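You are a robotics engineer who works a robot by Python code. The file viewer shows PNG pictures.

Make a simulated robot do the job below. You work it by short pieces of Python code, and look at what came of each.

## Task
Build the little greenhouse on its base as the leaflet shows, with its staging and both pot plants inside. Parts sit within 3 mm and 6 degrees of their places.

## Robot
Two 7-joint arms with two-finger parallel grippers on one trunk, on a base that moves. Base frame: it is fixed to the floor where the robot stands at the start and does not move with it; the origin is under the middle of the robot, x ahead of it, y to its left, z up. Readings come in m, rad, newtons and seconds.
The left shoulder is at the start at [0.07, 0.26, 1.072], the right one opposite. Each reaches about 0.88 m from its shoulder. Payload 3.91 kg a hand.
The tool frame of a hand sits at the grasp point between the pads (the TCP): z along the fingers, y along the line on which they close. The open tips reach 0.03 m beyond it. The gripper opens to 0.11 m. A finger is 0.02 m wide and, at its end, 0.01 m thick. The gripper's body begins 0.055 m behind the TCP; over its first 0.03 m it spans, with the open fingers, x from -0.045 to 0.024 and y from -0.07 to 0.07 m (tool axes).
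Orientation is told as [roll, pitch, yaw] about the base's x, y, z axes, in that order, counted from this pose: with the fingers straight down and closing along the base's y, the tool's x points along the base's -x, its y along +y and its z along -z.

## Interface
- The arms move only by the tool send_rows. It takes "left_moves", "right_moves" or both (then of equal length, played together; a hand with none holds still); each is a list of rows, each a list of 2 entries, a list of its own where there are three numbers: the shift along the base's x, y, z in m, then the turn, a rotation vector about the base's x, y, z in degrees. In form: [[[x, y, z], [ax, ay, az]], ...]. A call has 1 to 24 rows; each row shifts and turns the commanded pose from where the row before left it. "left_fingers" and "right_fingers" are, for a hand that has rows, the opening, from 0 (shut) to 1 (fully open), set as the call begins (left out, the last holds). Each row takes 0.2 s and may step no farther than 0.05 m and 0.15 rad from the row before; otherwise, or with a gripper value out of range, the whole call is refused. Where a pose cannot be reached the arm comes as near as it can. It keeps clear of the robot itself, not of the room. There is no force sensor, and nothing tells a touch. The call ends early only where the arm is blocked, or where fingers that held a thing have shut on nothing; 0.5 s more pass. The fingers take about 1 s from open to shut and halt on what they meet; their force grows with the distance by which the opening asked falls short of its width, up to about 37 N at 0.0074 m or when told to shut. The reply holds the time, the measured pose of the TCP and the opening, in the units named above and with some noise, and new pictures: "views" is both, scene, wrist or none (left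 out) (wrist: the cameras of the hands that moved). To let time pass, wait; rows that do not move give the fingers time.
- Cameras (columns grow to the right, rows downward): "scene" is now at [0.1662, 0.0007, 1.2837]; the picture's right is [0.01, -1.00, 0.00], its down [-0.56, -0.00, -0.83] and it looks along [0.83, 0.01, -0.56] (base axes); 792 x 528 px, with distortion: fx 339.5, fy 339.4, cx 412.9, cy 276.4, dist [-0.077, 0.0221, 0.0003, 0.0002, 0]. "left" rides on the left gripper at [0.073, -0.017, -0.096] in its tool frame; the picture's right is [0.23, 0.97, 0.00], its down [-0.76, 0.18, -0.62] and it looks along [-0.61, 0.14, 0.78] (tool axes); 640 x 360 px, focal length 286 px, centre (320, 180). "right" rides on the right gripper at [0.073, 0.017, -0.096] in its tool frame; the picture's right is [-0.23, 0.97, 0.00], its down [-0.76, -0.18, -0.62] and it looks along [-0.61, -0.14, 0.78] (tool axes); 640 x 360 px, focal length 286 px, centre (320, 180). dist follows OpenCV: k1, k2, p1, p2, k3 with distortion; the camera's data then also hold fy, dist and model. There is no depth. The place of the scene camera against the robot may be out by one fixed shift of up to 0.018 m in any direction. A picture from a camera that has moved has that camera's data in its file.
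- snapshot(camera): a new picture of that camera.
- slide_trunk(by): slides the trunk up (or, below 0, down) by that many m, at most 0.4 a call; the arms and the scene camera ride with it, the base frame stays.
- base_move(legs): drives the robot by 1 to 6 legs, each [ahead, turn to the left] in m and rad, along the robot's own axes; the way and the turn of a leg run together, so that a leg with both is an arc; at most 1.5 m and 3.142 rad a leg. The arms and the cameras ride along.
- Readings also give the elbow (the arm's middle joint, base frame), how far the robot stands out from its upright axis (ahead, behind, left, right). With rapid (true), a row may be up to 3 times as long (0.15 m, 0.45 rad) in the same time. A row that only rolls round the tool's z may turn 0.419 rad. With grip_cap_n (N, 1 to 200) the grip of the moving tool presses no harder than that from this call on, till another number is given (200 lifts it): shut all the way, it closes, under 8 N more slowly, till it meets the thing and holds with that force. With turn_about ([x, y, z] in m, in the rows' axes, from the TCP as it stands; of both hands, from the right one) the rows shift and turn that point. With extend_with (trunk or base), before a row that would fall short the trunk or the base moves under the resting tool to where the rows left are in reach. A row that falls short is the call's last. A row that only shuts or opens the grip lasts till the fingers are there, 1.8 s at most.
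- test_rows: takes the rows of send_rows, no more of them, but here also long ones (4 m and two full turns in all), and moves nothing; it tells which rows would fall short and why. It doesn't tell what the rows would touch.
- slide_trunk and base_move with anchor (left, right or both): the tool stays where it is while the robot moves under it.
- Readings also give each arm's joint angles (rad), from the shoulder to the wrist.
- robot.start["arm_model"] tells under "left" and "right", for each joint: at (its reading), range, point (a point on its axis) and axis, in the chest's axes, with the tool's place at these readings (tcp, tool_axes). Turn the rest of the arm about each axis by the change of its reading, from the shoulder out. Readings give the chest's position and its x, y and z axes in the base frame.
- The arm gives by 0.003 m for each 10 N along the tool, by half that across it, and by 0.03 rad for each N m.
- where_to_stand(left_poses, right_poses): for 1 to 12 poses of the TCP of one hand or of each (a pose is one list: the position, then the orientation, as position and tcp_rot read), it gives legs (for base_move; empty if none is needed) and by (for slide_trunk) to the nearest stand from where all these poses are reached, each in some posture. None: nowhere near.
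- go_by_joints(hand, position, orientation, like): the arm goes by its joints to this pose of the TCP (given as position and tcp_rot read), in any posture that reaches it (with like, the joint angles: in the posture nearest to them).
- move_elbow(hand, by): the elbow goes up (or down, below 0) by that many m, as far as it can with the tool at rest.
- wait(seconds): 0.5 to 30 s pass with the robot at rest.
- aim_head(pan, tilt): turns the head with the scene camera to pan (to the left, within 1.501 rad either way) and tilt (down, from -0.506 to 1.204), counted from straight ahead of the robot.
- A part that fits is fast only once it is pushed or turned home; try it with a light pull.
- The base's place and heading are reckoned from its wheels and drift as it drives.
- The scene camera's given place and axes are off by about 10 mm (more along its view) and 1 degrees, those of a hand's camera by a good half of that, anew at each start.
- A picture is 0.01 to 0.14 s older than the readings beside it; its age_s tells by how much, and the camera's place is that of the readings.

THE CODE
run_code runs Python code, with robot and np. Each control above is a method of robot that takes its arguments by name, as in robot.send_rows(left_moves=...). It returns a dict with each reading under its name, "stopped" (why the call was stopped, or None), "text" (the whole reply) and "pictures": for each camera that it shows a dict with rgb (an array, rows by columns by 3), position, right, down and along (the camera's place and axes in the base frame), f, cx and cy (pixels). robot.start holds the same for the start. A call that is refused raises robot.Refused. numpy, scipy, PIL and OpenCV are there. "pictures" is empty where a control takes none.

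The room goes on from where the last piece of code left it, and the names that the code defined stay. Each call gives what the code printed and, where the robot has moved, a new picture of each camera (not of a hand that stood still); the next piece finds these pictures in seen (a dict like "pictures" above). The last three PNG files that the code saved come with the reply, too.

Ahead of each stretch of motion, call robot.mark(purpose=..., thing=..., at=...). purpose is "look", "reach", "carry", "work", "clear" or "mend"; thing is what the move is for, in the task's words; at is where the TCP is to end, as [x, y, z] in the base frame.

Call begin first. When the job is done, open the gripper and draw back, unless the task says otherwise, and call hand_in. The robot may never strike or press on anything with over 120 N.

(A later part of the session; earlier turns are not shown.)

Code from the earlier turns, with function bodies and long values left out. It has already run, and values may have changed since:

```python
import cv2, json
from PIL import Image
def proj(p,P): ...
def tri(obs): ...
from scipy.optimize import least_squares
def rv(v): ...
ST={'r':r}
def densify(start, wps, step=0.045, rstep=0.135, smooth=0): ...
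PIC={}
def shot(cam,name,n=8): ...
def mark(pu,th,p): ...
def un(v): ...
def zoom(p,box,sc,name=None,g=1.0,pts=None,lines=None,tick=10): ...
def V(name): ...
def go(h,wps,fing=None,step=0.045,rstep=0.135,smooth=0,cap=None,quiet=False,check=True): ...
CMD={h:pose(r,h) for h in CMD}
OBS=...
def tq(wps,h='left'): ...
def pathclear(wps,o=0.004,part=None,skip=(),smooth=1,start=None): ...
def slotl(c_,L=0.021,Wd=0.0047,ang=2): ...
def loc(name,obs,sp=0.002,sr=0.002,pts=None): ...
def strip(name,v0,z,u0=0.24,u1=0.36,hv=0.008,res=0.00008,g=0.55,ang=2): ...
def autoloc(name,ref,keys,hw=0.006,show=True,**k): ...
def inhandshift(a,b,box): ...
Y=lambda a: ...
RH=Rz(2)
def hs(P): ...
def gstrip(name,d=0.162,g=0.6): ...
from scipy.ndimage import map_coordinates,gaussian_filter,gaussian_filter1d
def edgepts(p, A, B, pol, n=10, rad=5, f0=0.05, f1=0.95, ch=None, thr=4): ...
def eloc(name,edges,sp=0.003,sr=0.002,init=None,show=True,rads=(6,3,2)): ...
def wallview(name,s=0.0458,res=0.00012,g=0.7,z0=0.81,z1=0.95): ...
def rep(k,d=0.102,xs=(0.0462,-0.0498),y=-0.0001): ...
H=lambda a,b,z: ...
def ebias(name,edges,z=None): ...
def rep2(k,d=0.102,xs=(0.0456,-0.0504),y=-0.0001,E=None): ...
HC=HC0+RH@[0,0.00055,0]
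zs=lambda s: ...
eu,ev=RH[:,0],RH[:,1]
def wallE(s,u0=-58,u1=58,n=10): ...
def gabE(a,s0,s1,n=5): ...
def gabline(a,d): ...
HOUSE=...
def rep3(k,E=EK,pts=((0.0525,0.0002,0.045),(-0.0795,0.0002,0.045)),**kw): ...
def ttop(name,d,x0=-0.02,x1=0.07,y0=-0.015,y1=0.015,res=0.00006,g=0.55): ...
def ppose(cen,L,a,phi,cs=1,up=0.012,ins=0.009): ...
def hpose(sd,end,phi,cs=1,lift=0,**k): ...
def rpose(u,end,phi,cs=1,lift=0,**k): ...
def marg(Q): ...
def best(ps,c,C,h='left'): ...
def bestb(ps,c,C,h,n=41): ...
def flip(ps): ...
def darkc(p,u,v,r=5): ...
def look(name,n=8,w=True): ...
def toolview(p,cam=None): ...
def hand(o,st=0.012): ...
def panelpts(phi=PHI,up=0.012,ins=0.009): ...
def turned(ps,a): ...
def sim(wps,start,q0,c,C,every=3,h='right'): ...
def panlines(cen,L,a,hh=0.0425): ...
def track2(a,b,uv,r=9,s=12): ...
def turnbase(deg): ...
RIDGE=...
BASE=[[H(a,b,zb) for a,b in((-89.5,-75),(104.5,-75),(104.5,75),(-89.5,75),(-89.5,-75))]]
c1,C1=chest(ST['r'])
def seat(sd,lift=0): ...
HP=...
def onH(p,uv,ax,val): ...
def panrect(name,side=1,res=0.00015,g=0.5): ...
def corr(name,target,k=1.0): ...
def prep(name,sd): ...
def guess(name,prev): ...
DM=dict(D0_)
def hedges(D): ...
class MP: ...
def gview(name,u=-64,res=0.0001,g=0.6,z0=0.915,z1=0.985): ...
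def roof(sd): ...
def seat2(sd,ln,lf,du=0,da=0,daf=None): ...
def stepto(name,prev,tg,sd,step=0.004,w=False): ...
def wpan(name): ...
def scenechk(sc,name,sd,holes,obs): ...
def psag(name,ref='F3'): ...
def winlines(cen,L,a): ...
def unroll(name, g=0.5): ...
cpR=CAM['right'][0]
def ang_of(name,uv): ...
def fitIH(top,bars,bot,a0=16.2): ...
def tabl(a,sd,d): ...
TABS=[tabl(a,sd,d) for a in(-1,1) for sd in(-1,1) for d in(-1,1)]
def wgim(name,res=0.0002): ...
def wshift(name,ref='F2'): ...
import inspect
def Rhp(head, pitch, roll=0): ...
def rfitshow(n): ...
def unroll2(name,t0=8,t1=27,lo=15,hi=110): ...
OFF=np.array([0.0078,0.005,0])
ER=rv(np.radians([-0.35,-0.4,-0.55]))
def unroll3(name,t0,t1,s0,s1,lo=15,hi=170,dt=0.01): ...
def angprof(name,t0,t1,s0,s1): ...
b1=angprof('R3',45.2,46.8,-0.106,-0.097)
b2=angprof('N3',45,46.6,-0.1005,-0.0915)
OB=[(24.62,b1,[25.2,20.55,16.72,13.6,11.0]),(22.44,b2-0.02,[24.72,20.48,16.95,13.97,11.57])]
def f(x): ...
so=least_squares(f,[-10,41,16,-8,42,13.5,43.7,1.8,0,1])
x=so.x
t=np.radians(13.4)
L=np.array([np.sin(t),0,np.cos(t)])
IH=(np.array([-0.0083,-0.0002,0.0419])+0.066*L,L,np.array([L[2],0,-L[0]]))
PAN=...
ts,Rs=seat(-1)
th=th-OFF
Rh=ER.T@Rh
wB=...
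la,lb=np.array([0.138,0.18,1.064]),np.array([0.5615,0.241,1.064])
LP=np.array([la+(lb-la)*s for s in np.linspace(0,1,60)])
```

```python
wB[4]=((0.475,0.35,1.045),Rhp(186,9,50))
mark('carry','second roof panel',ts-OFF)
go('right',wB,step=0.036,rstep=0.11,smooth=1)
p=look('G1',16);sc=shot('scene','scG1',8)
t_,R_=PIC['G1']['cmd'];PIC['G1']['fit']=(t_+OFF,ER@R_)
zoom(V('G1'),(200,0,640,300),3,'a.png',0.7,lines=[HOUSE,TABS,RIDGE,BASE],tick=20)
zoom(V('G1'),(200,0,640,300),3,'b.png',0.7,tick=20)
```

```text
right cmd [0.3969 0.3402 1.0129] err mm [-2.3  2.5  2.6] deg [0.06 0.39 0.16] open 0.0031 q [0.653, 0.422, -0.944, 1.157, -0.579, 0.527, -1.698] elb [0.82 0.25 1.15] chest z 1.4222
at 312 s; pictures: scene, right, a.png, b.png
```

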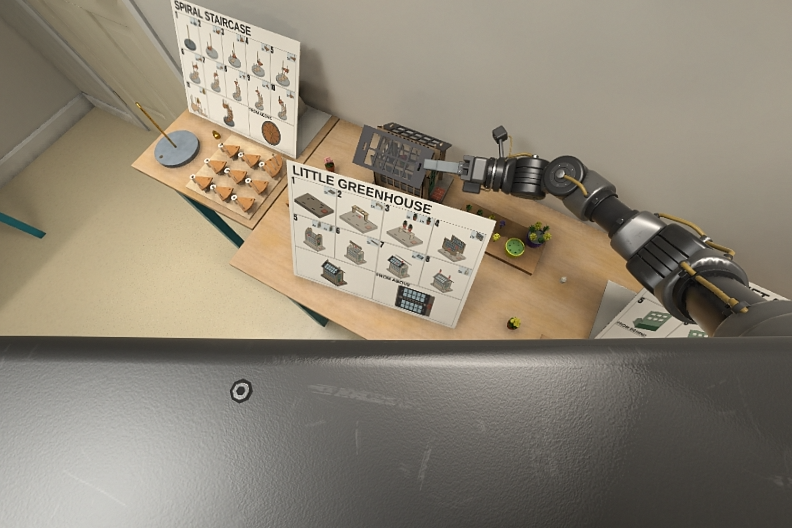

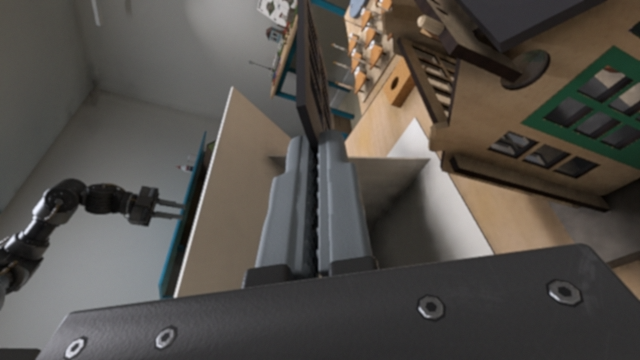

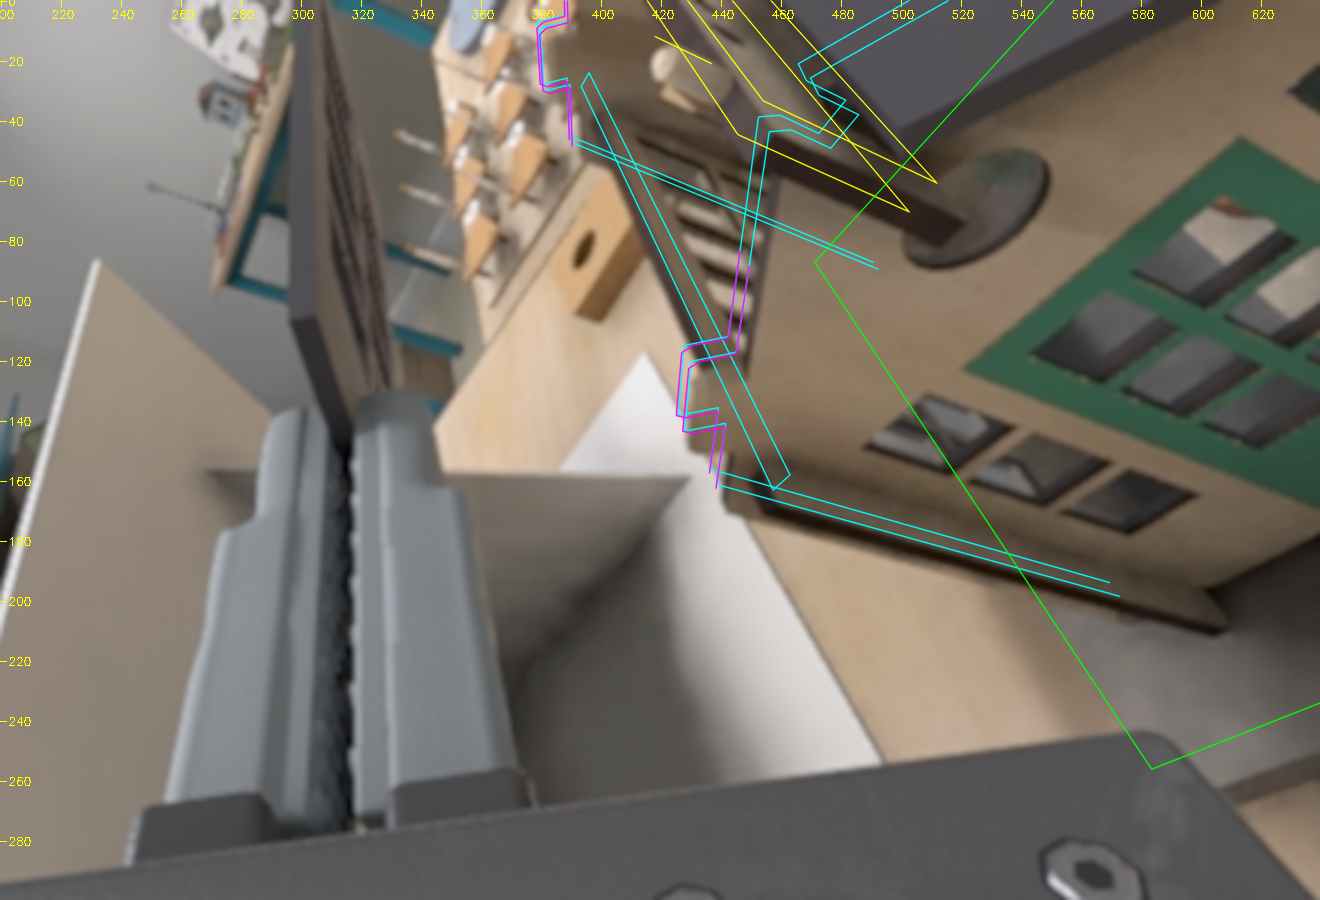

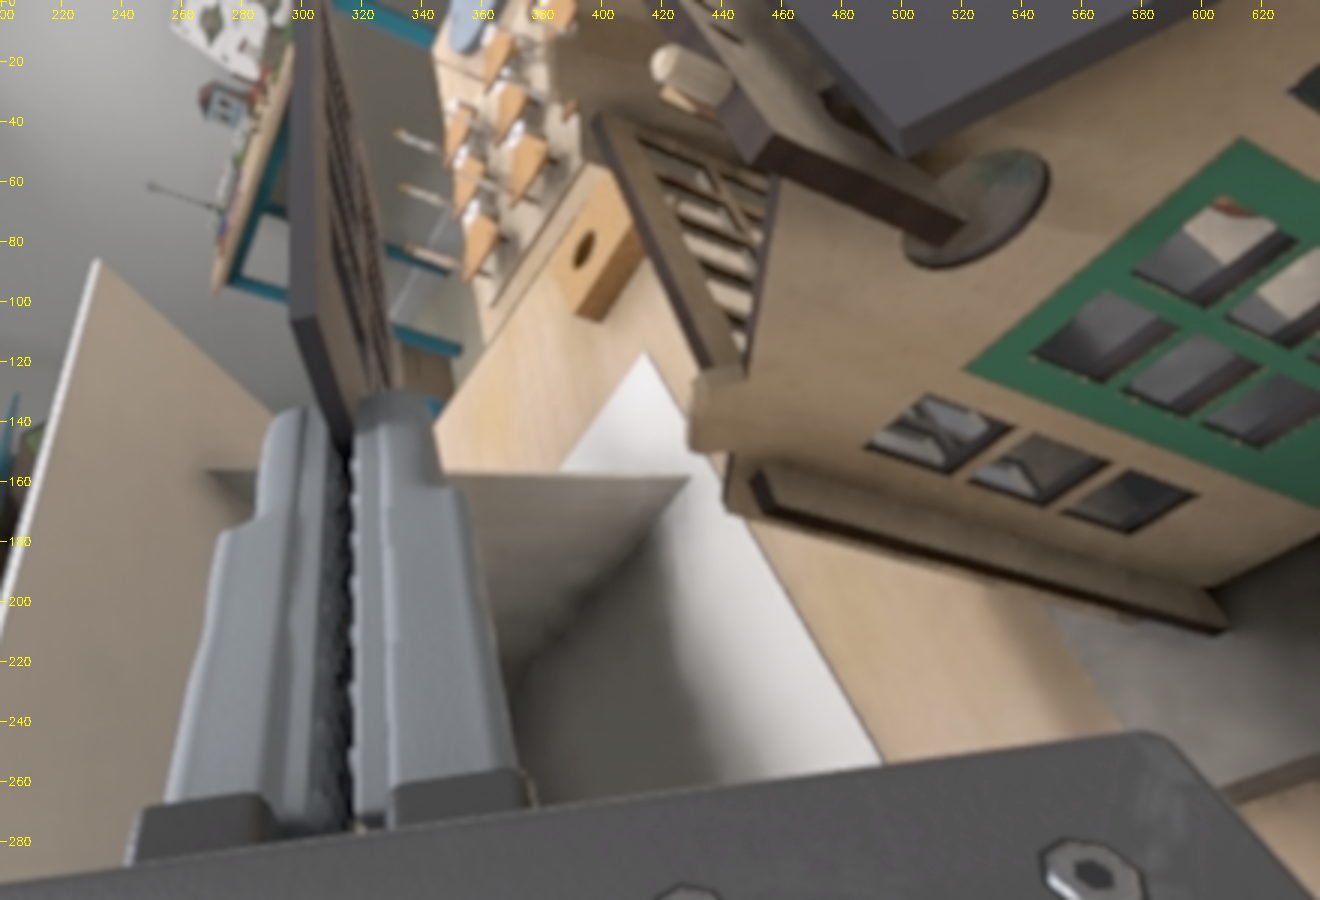

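```python
print(DM);E=hedges(DM)
for k,v in (E.items() if isinstance(E,dict) else enumerate(E)):
    try: print(k,[np.round(hs(x),4).tolist() if np.ndim(x)==1 and len(x)==3 else x for x in v])
    except Exception as e: print(k,v)
print({k:np.round(hs(v),4).tolist() for k,v in HP.items()})
import dis
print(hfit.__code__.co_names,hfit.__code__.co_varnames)
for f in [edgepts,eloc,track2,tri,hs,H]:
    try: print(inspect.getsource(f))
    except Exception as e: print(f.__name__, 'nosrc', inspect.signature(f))
zoom(V('F13'),(30,0,400,260),3.5,'a.png',0.7,lines=[HOUSE,TABS,RIDGE,BASE],tick=20);print('fit' in PIC['F13'])
zoom(V('F1'),(0,0,400,260),3.3,'b.png',0.7,lines=[HOUSE,TABS,RIDGE,BASE],tick=20)
```

```text
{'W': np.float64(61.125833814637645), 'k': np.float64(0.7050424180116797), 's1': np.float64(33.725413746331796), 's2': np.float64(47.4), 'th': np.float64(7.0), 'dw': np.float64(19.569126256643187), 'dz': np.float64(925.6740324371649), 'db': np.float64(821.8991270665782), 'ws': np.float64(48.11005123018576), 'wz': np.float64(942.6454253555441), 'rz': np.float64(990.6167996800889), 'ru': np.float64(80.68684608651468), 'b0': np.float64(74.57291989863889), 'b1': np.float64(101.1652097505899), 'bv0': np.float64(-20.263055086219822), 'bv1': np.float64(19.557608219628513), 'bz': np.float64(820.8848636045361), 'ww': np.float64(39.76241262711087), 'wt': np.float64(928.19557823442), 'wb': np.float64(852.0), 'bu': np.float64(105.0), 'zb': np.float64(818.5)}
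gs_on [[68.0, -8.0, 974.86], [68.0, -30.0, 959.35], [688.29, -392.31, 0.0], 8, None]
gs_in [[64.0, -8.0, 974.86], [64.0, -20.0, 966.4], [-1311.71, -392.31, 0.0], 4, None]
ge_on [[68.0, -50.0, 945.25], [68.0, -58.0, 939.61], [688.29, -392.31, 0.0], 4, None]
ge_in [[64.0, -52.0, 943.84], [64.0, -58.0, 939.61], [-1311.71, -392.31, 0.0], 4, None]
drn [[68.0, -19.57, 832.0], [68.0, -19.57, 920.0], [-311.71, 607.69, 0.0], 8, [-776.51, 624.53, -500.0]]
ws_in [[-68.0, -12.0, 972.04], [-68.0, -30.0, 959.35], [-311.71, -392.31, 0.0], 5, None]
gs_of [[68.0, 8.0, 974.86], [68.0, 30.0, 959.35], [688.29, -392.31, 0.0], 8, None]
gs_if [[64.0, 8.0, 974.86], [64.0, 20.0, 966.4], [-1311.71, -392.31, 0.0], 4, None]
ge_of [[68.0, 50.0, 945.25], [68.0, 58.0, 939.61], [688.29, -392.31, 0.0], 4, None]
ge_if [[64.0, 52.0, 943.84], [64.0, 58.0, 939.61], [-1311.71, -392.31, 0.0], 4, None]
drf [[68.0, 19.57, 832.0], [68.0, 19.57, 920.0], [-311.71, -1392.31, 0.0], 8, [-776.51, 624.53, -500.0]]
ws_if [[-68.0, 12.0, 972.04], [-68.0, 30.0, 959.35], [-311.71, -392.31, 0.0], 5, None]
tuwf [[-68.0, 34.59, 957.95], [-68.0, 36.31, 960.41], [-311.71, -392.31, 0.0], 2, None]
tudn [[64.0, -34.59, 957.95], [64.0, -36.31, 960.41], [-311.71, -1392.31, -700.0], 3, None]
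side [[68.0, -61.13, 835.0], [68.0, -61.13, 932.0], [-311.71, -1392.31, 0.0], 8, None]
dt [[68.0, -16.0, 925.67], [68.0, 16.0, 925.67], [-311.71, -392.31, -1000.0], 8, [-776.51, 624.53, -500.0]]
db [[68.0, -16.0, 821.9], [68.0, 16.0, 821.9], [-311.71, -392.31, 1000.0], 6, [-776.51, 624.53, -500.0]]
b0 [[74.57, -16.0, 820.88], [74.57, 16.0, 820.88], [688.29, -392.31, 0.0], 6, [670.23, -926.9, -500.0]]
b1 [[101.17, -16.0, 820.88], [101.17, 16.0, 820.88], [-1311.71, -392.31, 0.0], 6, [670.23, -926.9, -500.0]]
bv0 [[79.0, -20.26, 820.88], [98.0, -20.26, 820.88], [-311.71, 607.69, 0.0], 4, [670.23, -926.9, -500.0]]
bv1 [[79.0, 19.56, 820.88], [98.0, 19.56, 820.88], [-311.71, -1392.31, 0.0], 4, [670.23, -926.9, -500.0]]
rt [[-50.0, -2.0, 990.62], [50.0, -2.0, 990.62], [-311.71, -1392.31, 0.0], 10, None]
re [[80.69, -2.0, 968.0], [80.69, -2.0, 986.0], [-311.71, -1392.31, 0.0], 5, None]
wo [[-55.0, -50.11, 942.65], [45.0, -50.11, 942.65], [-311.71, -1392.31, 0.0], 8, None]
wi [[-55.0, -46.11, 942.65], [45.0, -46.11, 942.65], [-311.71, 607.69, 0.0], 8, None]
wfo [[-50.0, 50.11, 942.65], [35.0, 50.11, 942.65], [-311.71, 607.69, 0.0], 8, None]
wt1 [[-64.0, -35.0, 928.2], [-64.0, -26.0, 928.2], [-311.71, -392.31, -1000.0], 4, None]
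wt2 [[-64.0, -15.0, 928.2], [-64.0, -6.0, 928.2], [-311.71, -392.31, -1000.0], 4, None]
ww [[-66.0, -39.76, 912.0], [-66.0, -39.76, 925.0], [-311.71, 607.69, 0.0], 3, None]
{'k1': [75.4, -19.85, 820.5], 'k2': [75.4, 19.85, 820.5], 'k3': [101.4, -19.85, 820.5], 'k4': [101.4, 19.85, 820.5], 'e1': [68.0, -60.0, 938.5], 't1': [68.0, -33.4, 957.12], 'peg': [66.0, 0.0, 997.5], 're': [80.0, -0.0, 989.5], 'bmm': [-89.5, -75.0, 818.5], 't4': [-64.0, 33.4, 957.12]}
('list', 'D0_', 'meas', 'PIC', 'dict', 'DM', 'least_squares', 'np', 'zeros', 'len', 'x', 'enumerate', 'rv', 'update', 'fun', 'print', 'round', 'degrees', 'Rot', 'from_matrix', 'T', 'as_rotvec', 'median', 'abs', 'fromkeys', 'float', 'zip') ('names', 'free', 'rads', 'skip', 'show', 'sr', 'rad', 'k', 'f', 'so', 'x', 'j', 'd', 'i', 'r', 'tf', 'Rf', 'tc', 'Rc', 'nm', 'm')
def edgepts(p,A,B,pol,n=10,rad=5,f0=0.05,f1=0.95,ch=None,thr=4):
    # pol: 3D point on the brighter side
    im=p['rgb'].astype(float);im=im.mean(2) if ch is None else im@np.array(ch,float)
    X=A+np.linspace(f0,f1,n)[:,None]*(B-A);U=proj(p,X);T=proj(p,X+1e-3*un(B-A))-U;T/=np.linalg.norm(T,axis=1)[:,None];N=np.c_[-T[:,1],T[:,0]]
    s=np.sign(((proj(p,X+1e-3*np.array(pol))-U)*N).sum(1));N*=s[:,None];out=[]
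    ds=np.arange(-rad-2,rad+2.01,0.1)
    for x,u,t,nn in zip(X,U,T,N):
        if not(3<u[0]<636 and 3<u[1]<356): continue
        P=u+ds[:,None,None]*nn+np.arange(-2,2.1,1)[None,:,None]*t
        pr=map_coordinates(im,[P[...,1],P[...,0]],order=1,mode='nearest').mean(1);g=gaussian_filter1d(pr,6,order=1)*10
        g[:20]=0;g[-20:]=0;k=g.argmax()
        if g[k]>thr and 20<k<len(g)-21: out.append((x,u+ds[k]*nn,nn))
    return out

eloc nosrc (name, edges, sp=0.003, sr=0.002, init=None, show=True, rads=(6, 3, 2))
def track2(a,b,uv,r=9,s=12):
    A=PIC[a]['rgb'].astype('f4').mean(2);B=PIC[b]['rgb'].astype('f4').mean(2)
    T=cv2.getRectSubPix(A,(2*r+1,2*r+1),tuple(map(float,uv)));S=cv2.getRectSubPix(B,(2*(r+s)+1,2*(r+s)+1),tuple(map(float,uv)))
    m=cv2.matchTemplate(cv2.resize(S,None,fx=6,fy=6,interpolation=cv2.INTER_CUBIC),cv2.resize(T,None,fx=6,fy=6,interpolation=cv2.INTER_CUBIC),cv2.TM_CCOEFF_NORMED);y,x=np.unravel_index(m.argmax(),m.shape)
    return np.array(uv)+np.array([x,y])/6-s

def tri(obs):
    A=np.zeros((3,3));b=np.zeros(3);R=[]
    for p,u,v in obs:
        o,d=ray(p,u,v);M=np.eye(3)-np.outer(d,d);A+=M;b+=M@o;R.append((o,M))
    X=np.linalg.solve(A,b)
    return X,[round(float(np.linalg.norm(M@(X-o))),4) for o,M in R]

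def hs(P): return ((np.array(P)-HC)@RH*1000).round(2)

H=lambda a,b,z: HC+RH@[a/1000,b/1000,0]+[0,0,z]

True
at 312 s; pictures: a.png, b.png
```

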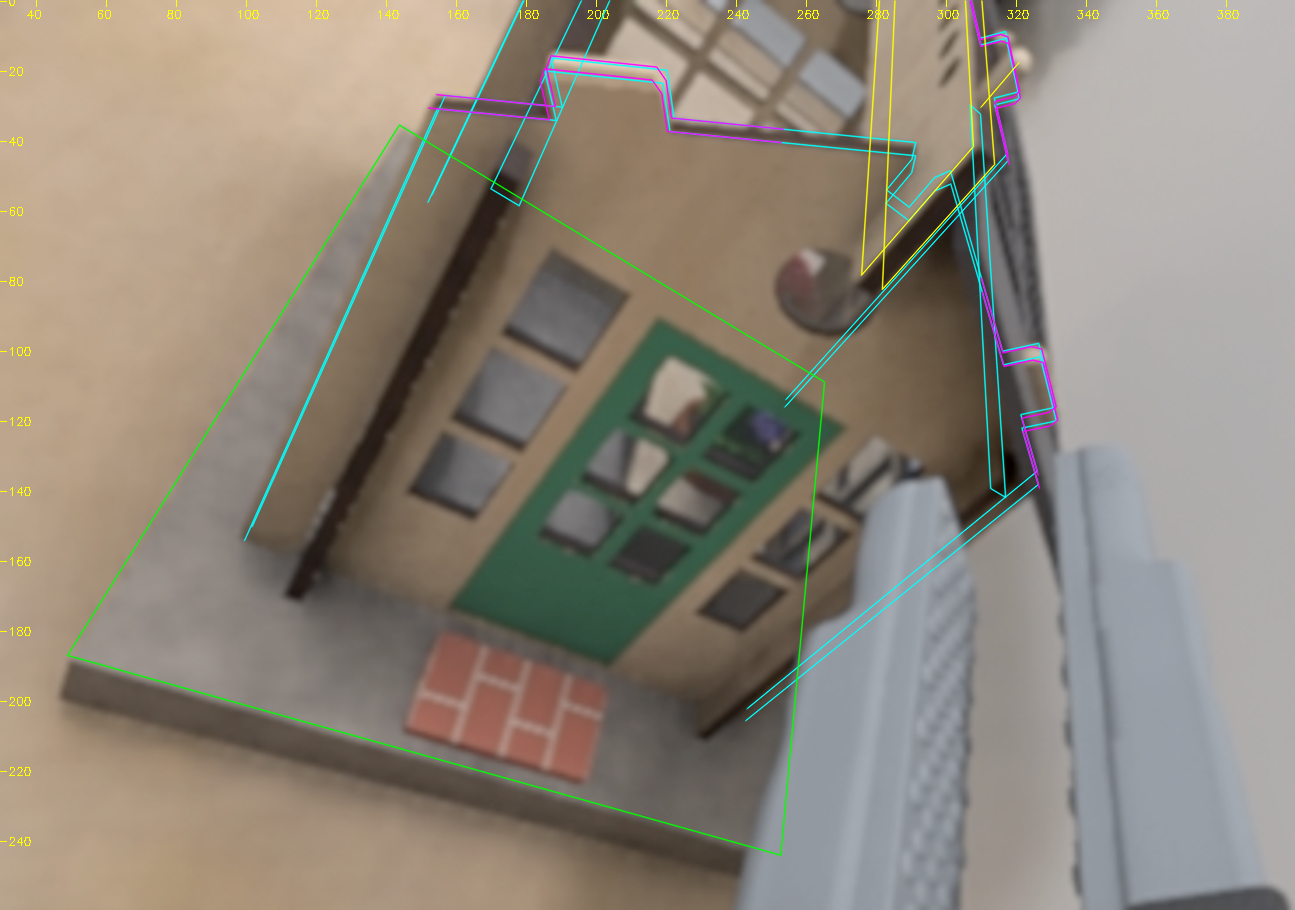

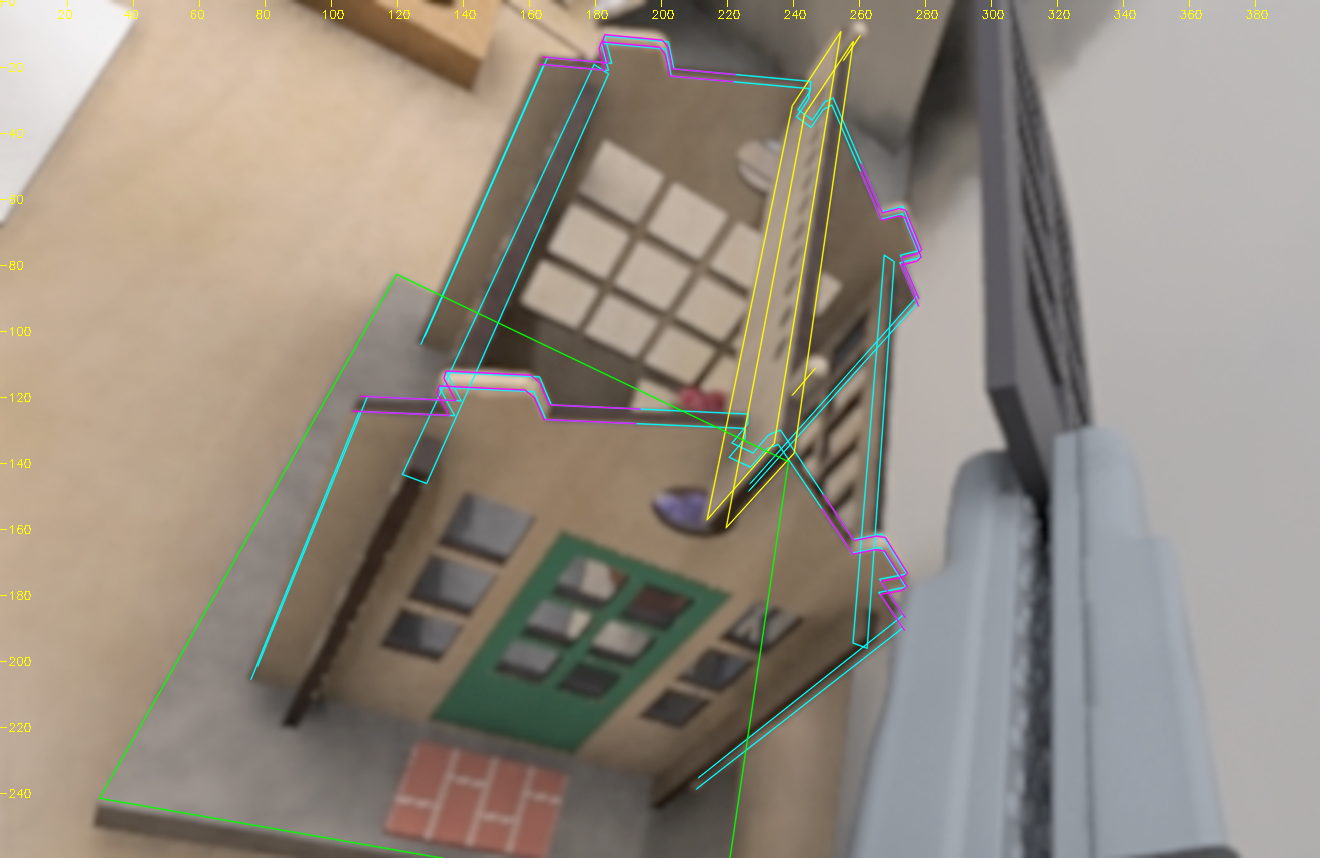

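```python
zoom(PIC['G1'],(365,0,505,110),9,'a.png',0.6)
zoom(PIC['G1'],(415,90,575,215),8,'b.png',0.6)
zoom(PIC['G1'],(490,0,640,130),8,'c.png',0.6)
```

```text
at 312 s; pictures: a.png, b.png, c.png
```

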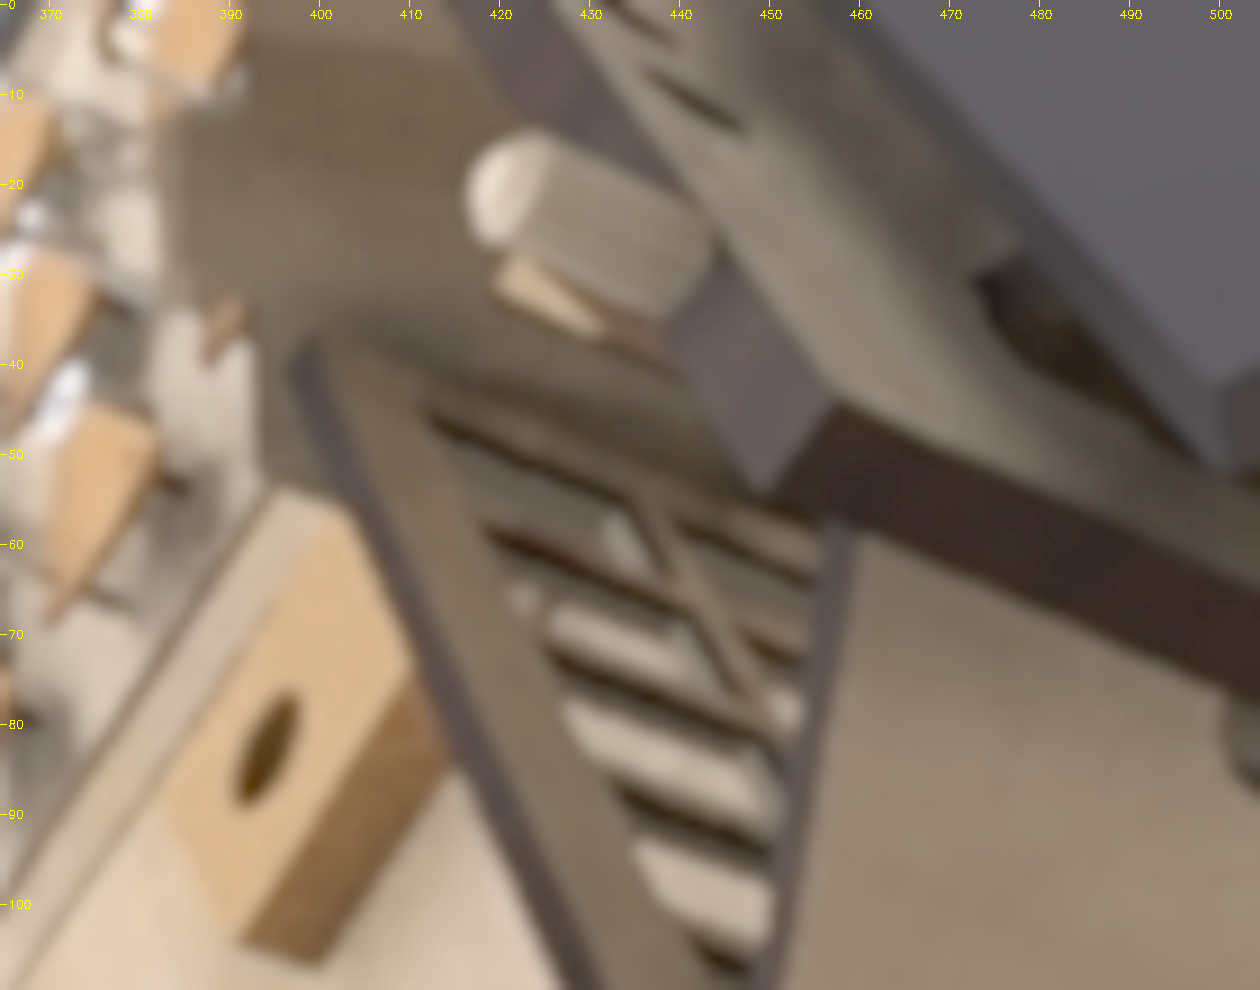

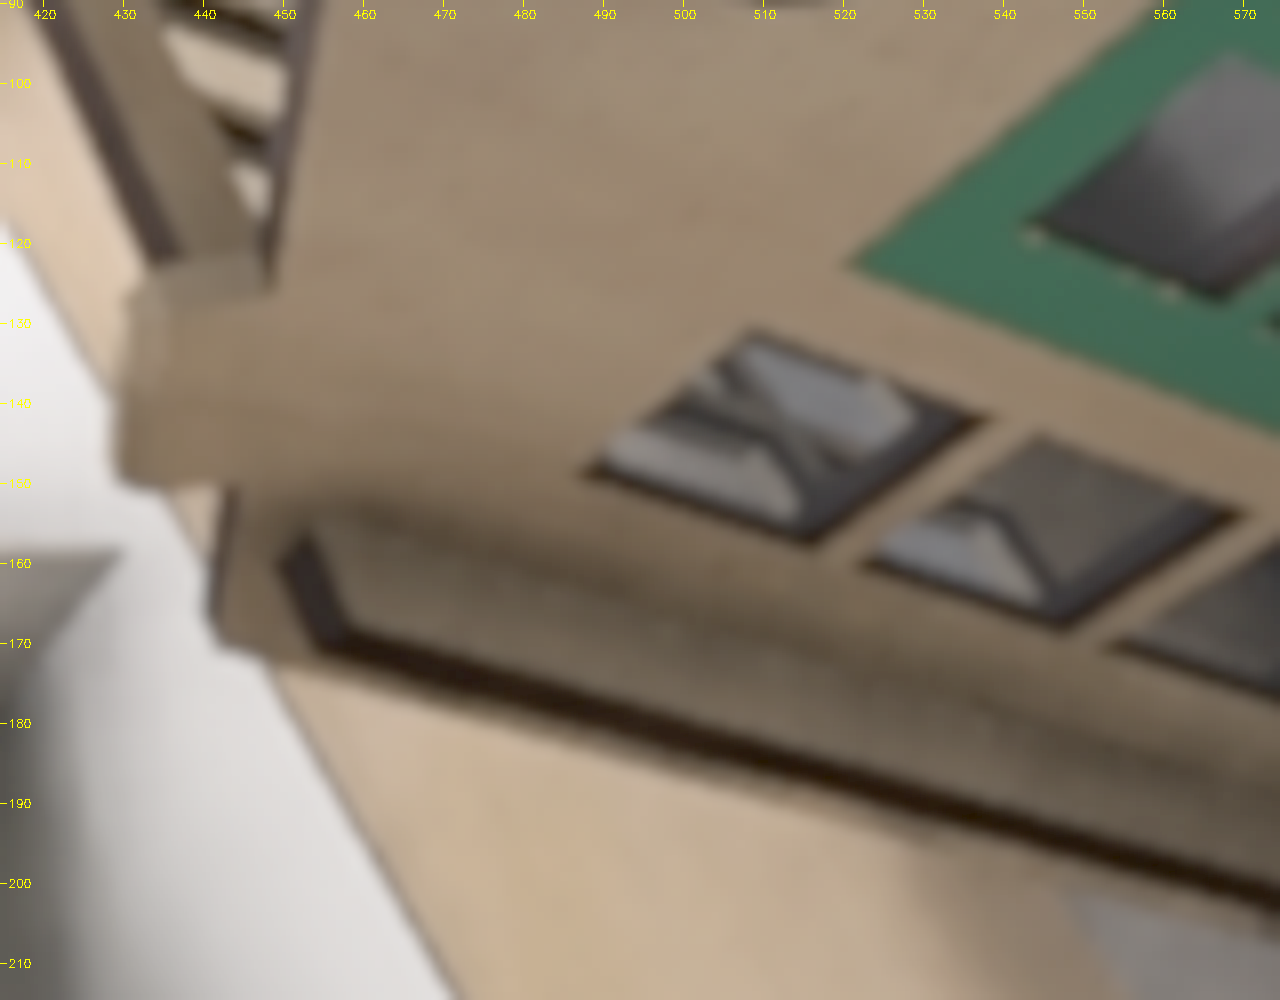

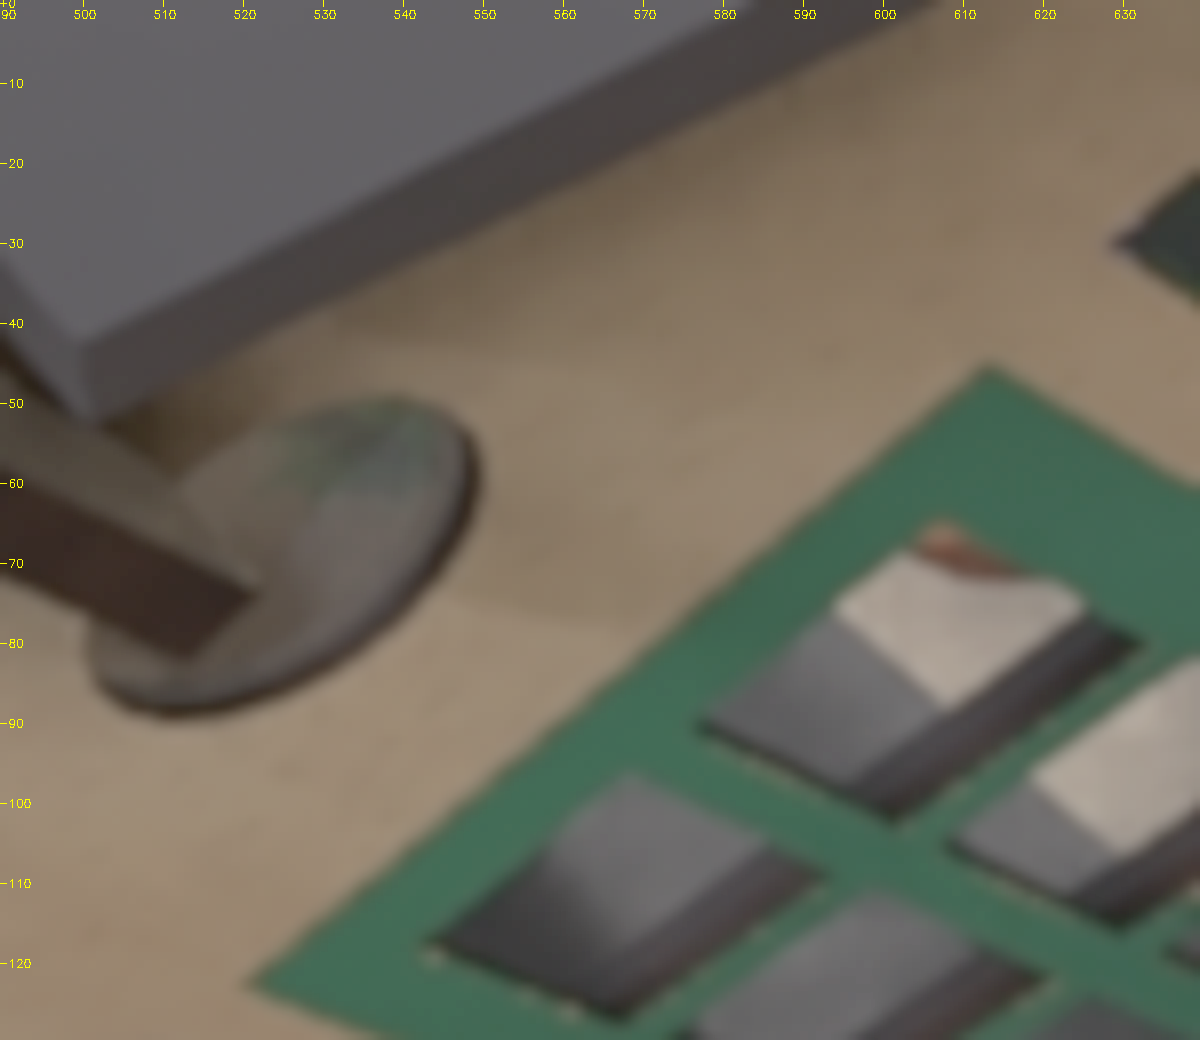

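```python
zoom(PIC['F13'],(140,0,280,155),7,'a.png',0.6)
zoom(PIC['F13'],(240,0,350,140),8,'b.png',0.6)
zoom(PIC['F1'],(150,0,290,100),9,'c.png',0.6)
```

```text
at 312 s; pictures: a.png, b.png, c.png
```

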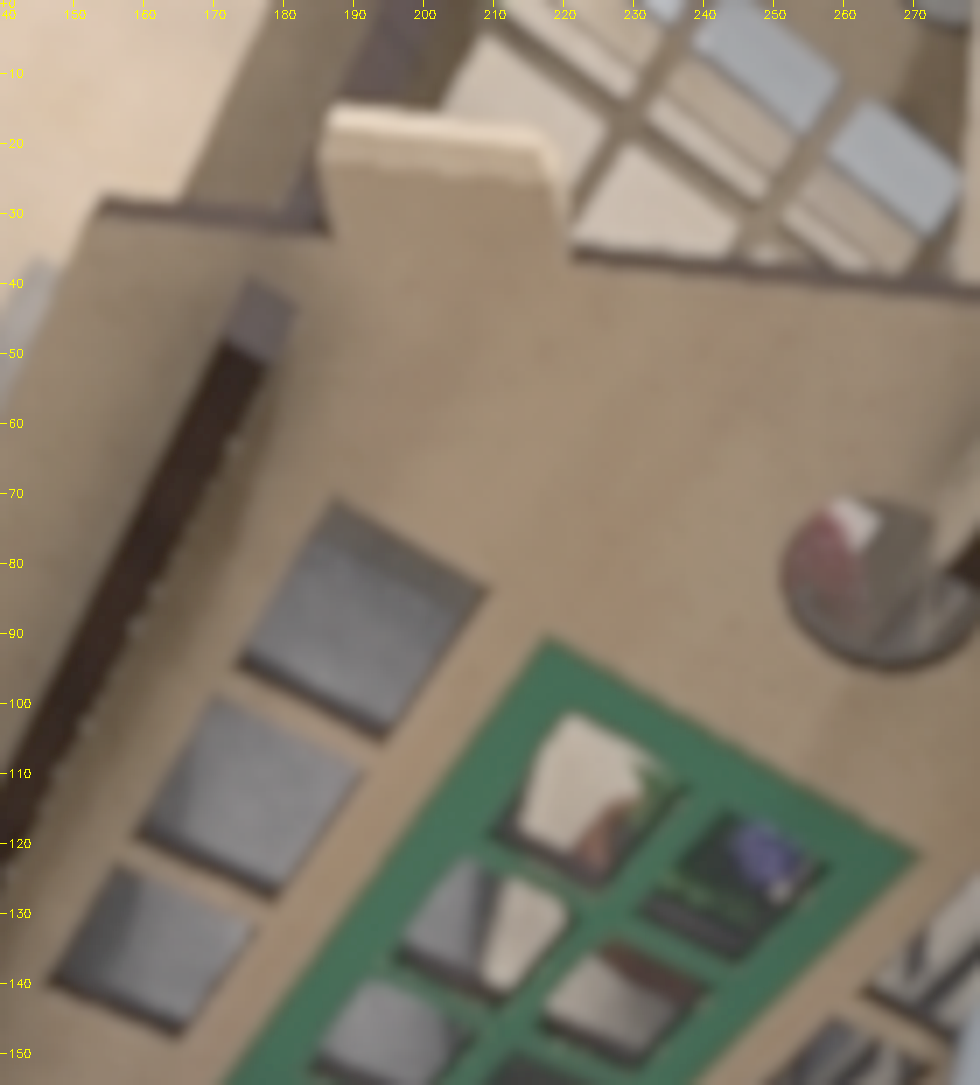

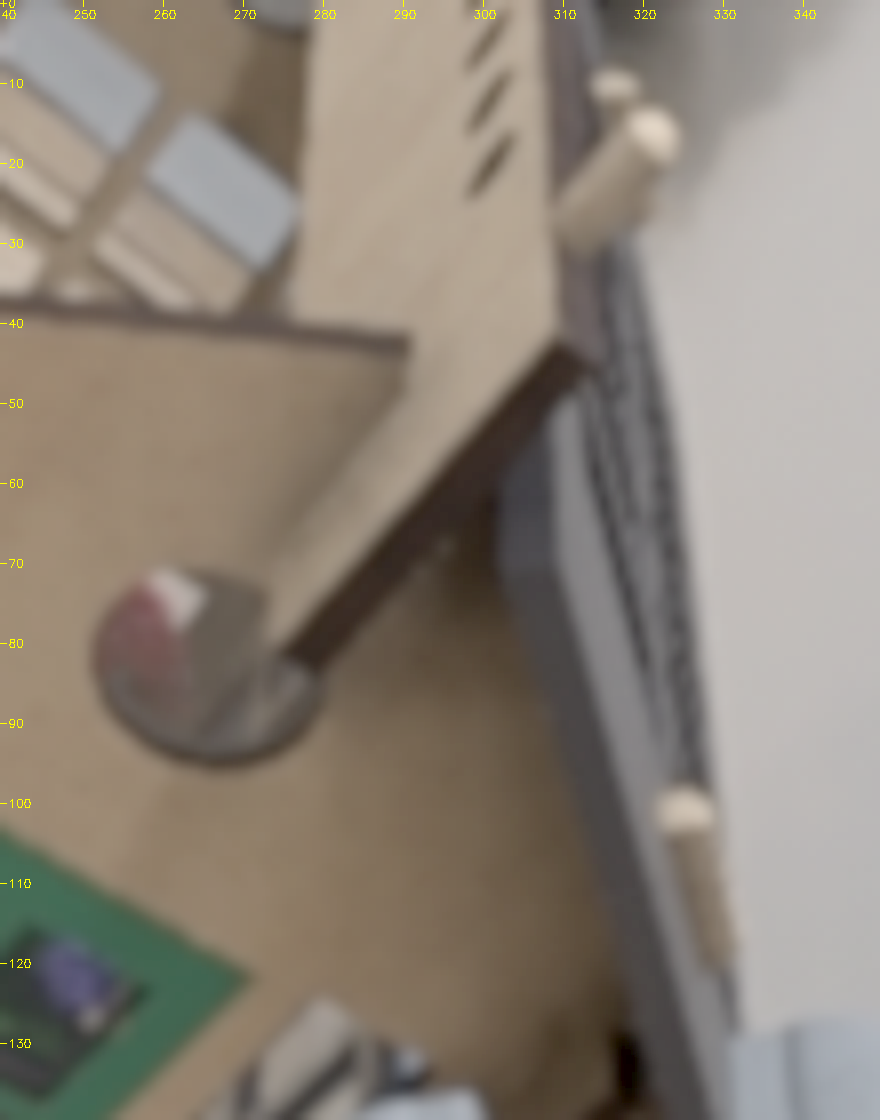

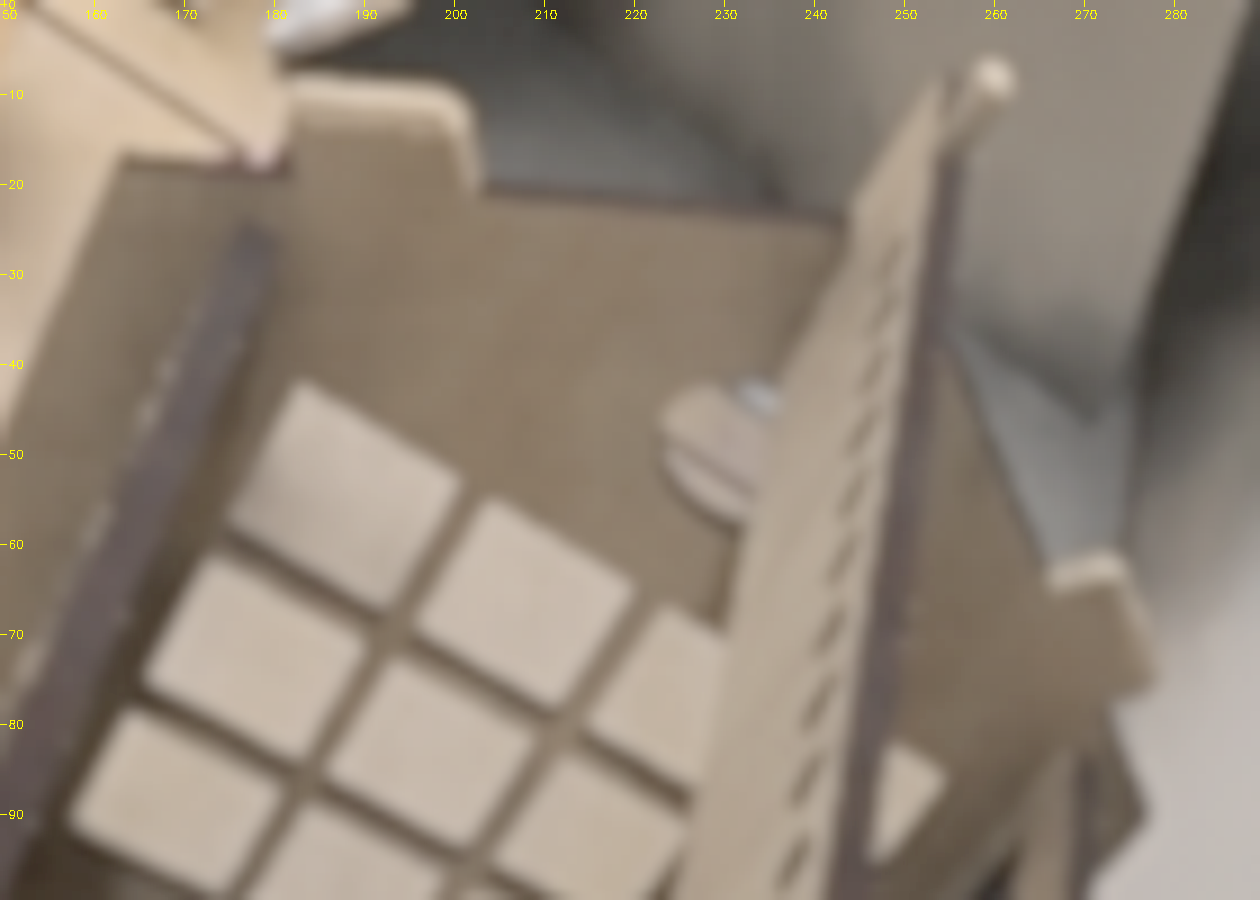

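```python
OB={'F13':dict(dn=(217.7,90.1),df=(271,121.6),wA=(187.3,70.7),wB=(209.9,83.4),wC=(194.4,106.1),wD=(173,94.6),w3C=(165.4,148.1),w3D=(146.1,139.9),tu=(221.3,37),tl=(187,34),ev=(153.1,30.6),weo=(171.3,48.6),wei=(178.1,51.6),rn=(309.2,41.7),rf=(314.1,46.2),rbn=(274.2,81.8),rbf=(279.3,84.6),pt=(309.1,70.3)),
'G1':dict(dn=(519.9,122.6),df=(613.3,44.8),wA=(486.8,148.7),wB=(508.6,130.3),wC=(538.9,141.8),wD=(516.4,158.2),w3C=(599.3,164.3),w3D=(576.3,177.7),tu=(448.8,126.2),tl=(444.6,149.9),ev=(442.1,170.6),weo=(454.3,170.6),wei=(458.6,167.9),rn=(449.2,54.2),rf=(457.7,44),rbn=(513.1,82.1),rbf=(522.1,73.8),pt=(499.3,42.7),pb=(500.8,52.7))}
Hm=lambda x:HC+RH@(np.array(x,float)/1000)
U0=dict(weo=79,wei=79,rn=80.7,rf=80.7,rbn=80.7,rbf=80.7,pt=83)
HP2={k:onH(V('F13'),uv,0,U0.get(k,68)) for k,uv in OB['F13'].items()}
loc('G1',{k:v for k,v in OB['G1'].items() if k in HP2},sp=0.01,sr=0.02,pts=HP2)
ks=list(HP2)
def f(x):
    r=[];X={k:HP2[k]+x[12+3*i:15+3*i] for i,k in enumerate(ks)}
    for j,n in enumerate(('F13','G1')):
        t_,R_=PIC[n]['fit'];PIC['tmp']=dict(PIC[n],fit=(t_+x[6*j:6*j+3],rv(x[6*j+3:6*j+6])@R_));v=V('tmp')
        for k in ks: r+=list((proj(v,X[k])[0]-OB[n][k])/0.35)
    r+=list(x[:3]/0.0003)+list(x[3:6]/0.002)
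    for k in ks:
        if k not in U0: r.append((((X[k]-HC)@RH)[0]*1000-68)/0.15)
    return r
so=least_squares(f,np.zeros(12+3*len(ks)),x_scale=0.001);x=so.x;print(np.sqrt(np.mean(so.fun**2)),(x[:12]*1000).round(2),(np.sqrt(np.diag(np.linalg.inv(so.jac.T@so.jac)))[:12]*1000).round(2))
HP3={k:HP2[k]+x[12+3*i:15+3*i] for i,k in enumerate(ks)}
for k in ks: print(k,hs(HP2[k]),hs(HP3[k]))
t_,R_=PIC['G1']['fit'];PIC['G1']['fit']=(t_+x[6:9],rv(x[9:12])@R_);rfitshow('G1');prep('G1',-1)
cen,a_,n_=roof(-1);Bn=np.stack([eu,a_,n_],1);uan=lambda P:((P-cen)@Bn*1000).round(2)
print('near tab',uan(HP3['tu']),uan(HP3['tl']),uan(HP3['ev']))
print('far tab',uan(onH(V('G1'),(392.1,9.6),0,-68)),uan(onH(V('G1'),(392.3,32.6),0,-64)),uan(onH(V('G1'),(393.2,52.7),0,-64)),'wall',hs(onH(V('G1'),(399.2,37.6),0,-64)),hs(onH(V('G1'),(396.8,40.4),0,-64)))
psag('G1','N5')
```

```text
G1 off mm [3.61 5.85 0.24] deg [-0.44  0.48 -0.3 ] res [ 0.5 -0.4 -0.4  0.5 -0.  -0.1 -0.5 -0.3  0.2 -0.5 -0.4  0.1  0.8 -0.3
 -0.3  0.3 -0.4 -0.9  0.2  0.1 -0.7 -0.7  0.8  1.6 -0.1  0.3  0.5 -0.7
 -0.4  0.2  1.   0.  -1.   0.5  0.2  0.1]
0.5024353784525794 [-0.   -0.   -0.    0.   -0.05 -0.36 -0.11  0.32  0.16 -1.79 -1.16  0.91] [0.3  0.3  0.3  2.   1.99 1.99 0.57 0.58 0.54 3.19 2.86 5.  ]
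dn [ 68.   -19.67 926.07] [ 68.02 -19.74 926.15]
df [ 68.    19.6  925.75] [ 67.95  19.86 925.74]
wA [ 68.   -38.69 927.1 ] [ 67.98 -38.64 927.09]
wB [ 68.   -25.33 927.46] [ 68.   -25.24 927.27]
wC [ 68.   -25.31 905.51] [ 68.03 -25.37 905.51]
wD [ 68.   -38.73 905.72] [ 67.97 -38.61 905.58]
w3C [ 68.   -25.43 854.9 ] [ 68.04 -25.64 855.18]
w3D [ 68.   -38.74 855.09] [ 67.97 -38.63 855.01]
tu [ 68.   -33.27 957.3 ] [ 68.05 -33.28 957.13]
tl [ 68.   -47.13 947.37] [ 67.96 -47.06 947.43]
ev [ 68.   -60.5  938.06] [ 68.04 -60.49 937.85]
weo [ 79.   -50.37 942.26] [ 77.69 -50.42 941.7 ]
wei [ 79.   -47.29 942.86] [ 78.57 -47.26 942.58]
rn [ 80.7   -1.54 990.14] [ 80.59  -1.51 990.15]
rf [ 80.7    1.8  990.01] [ 80.18   2.05 989.74]
rbn [ 80.7   -1.52 960.48] [ 80.35  -1.5  960.49]
rbf [ 80.7    1.67 960.83] [ 80.14   2.01 960.31]
pt [ 83.     7.56 979.35] [ 82.55   7.75 979.18]
G1 fit [0.4004 0.3464 1.0133] d [3.5 6.2 0.4] [-0.54  0.42 -0.25] reading [-2.5  2.2  2.3] [0.06 0.39 0.16]
  slot err (u,a,n) near [-4.32  1.47 60.19] far [-4.3   1.99 62.15] roll -0.16 reading [-2.5  3.2  0.5]
near tab [68.05  8.83 -2.06] [67.96 -8.02 -2.11] [ 68.04 -24.51  -2.25]
far tab [-68.     8.21  -2.07] [-64.    -7.45  -0.98] [-64.   -24.64  -1.23] wall [-64.   -48.58 941.14] [-64.   -51.23 941.69]
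  far edge shift px [-3.3 -0.7 -0.2]
at 312 s; pictures: none, as the robot has not moved
```

```python
Image.fromarray(np.hstack([unroll2('N5'),unroll2('G1',lo=10,hi=100)])).save('a.png')
t_,R_=PIC['G1']['fit']
def boxl(x0,x1,y0,y1,z0,z1):
    return [[(x0,y0,z),(x1,y0,z),(x1,y1,z),(x0,y1,z),(x0,y0,z)] for z in(z0,z1)]+[[(x,y,z0),(x,y,z1)] for x in(x0,x1) for y in(y0,y1)]
hb=[t_+np.array(l)@R_.T for l in boxl(0.06,0.105,-0.005,0.04,-0.13,-0.082)]
pl=[t_+np.array([IH[0]+l*IH[1]+a*IH[2]-[0,0.002,0] for l,a in((-.083,-.0437),(.083,-.0437),(.083,.0437),(-.083,.0437),(-.083,-.0437))])@R_.T]
zoom(PIC['scG1'],(340,100,620,260),4.5,'b.png',0.7,lines=[hb,pl,[[(u,0.527,0.801) for u in np.linspace(0.1,0.9,20)]]],tick=20)
```

```text
at 312 s; pictures: a.png, b.png
```

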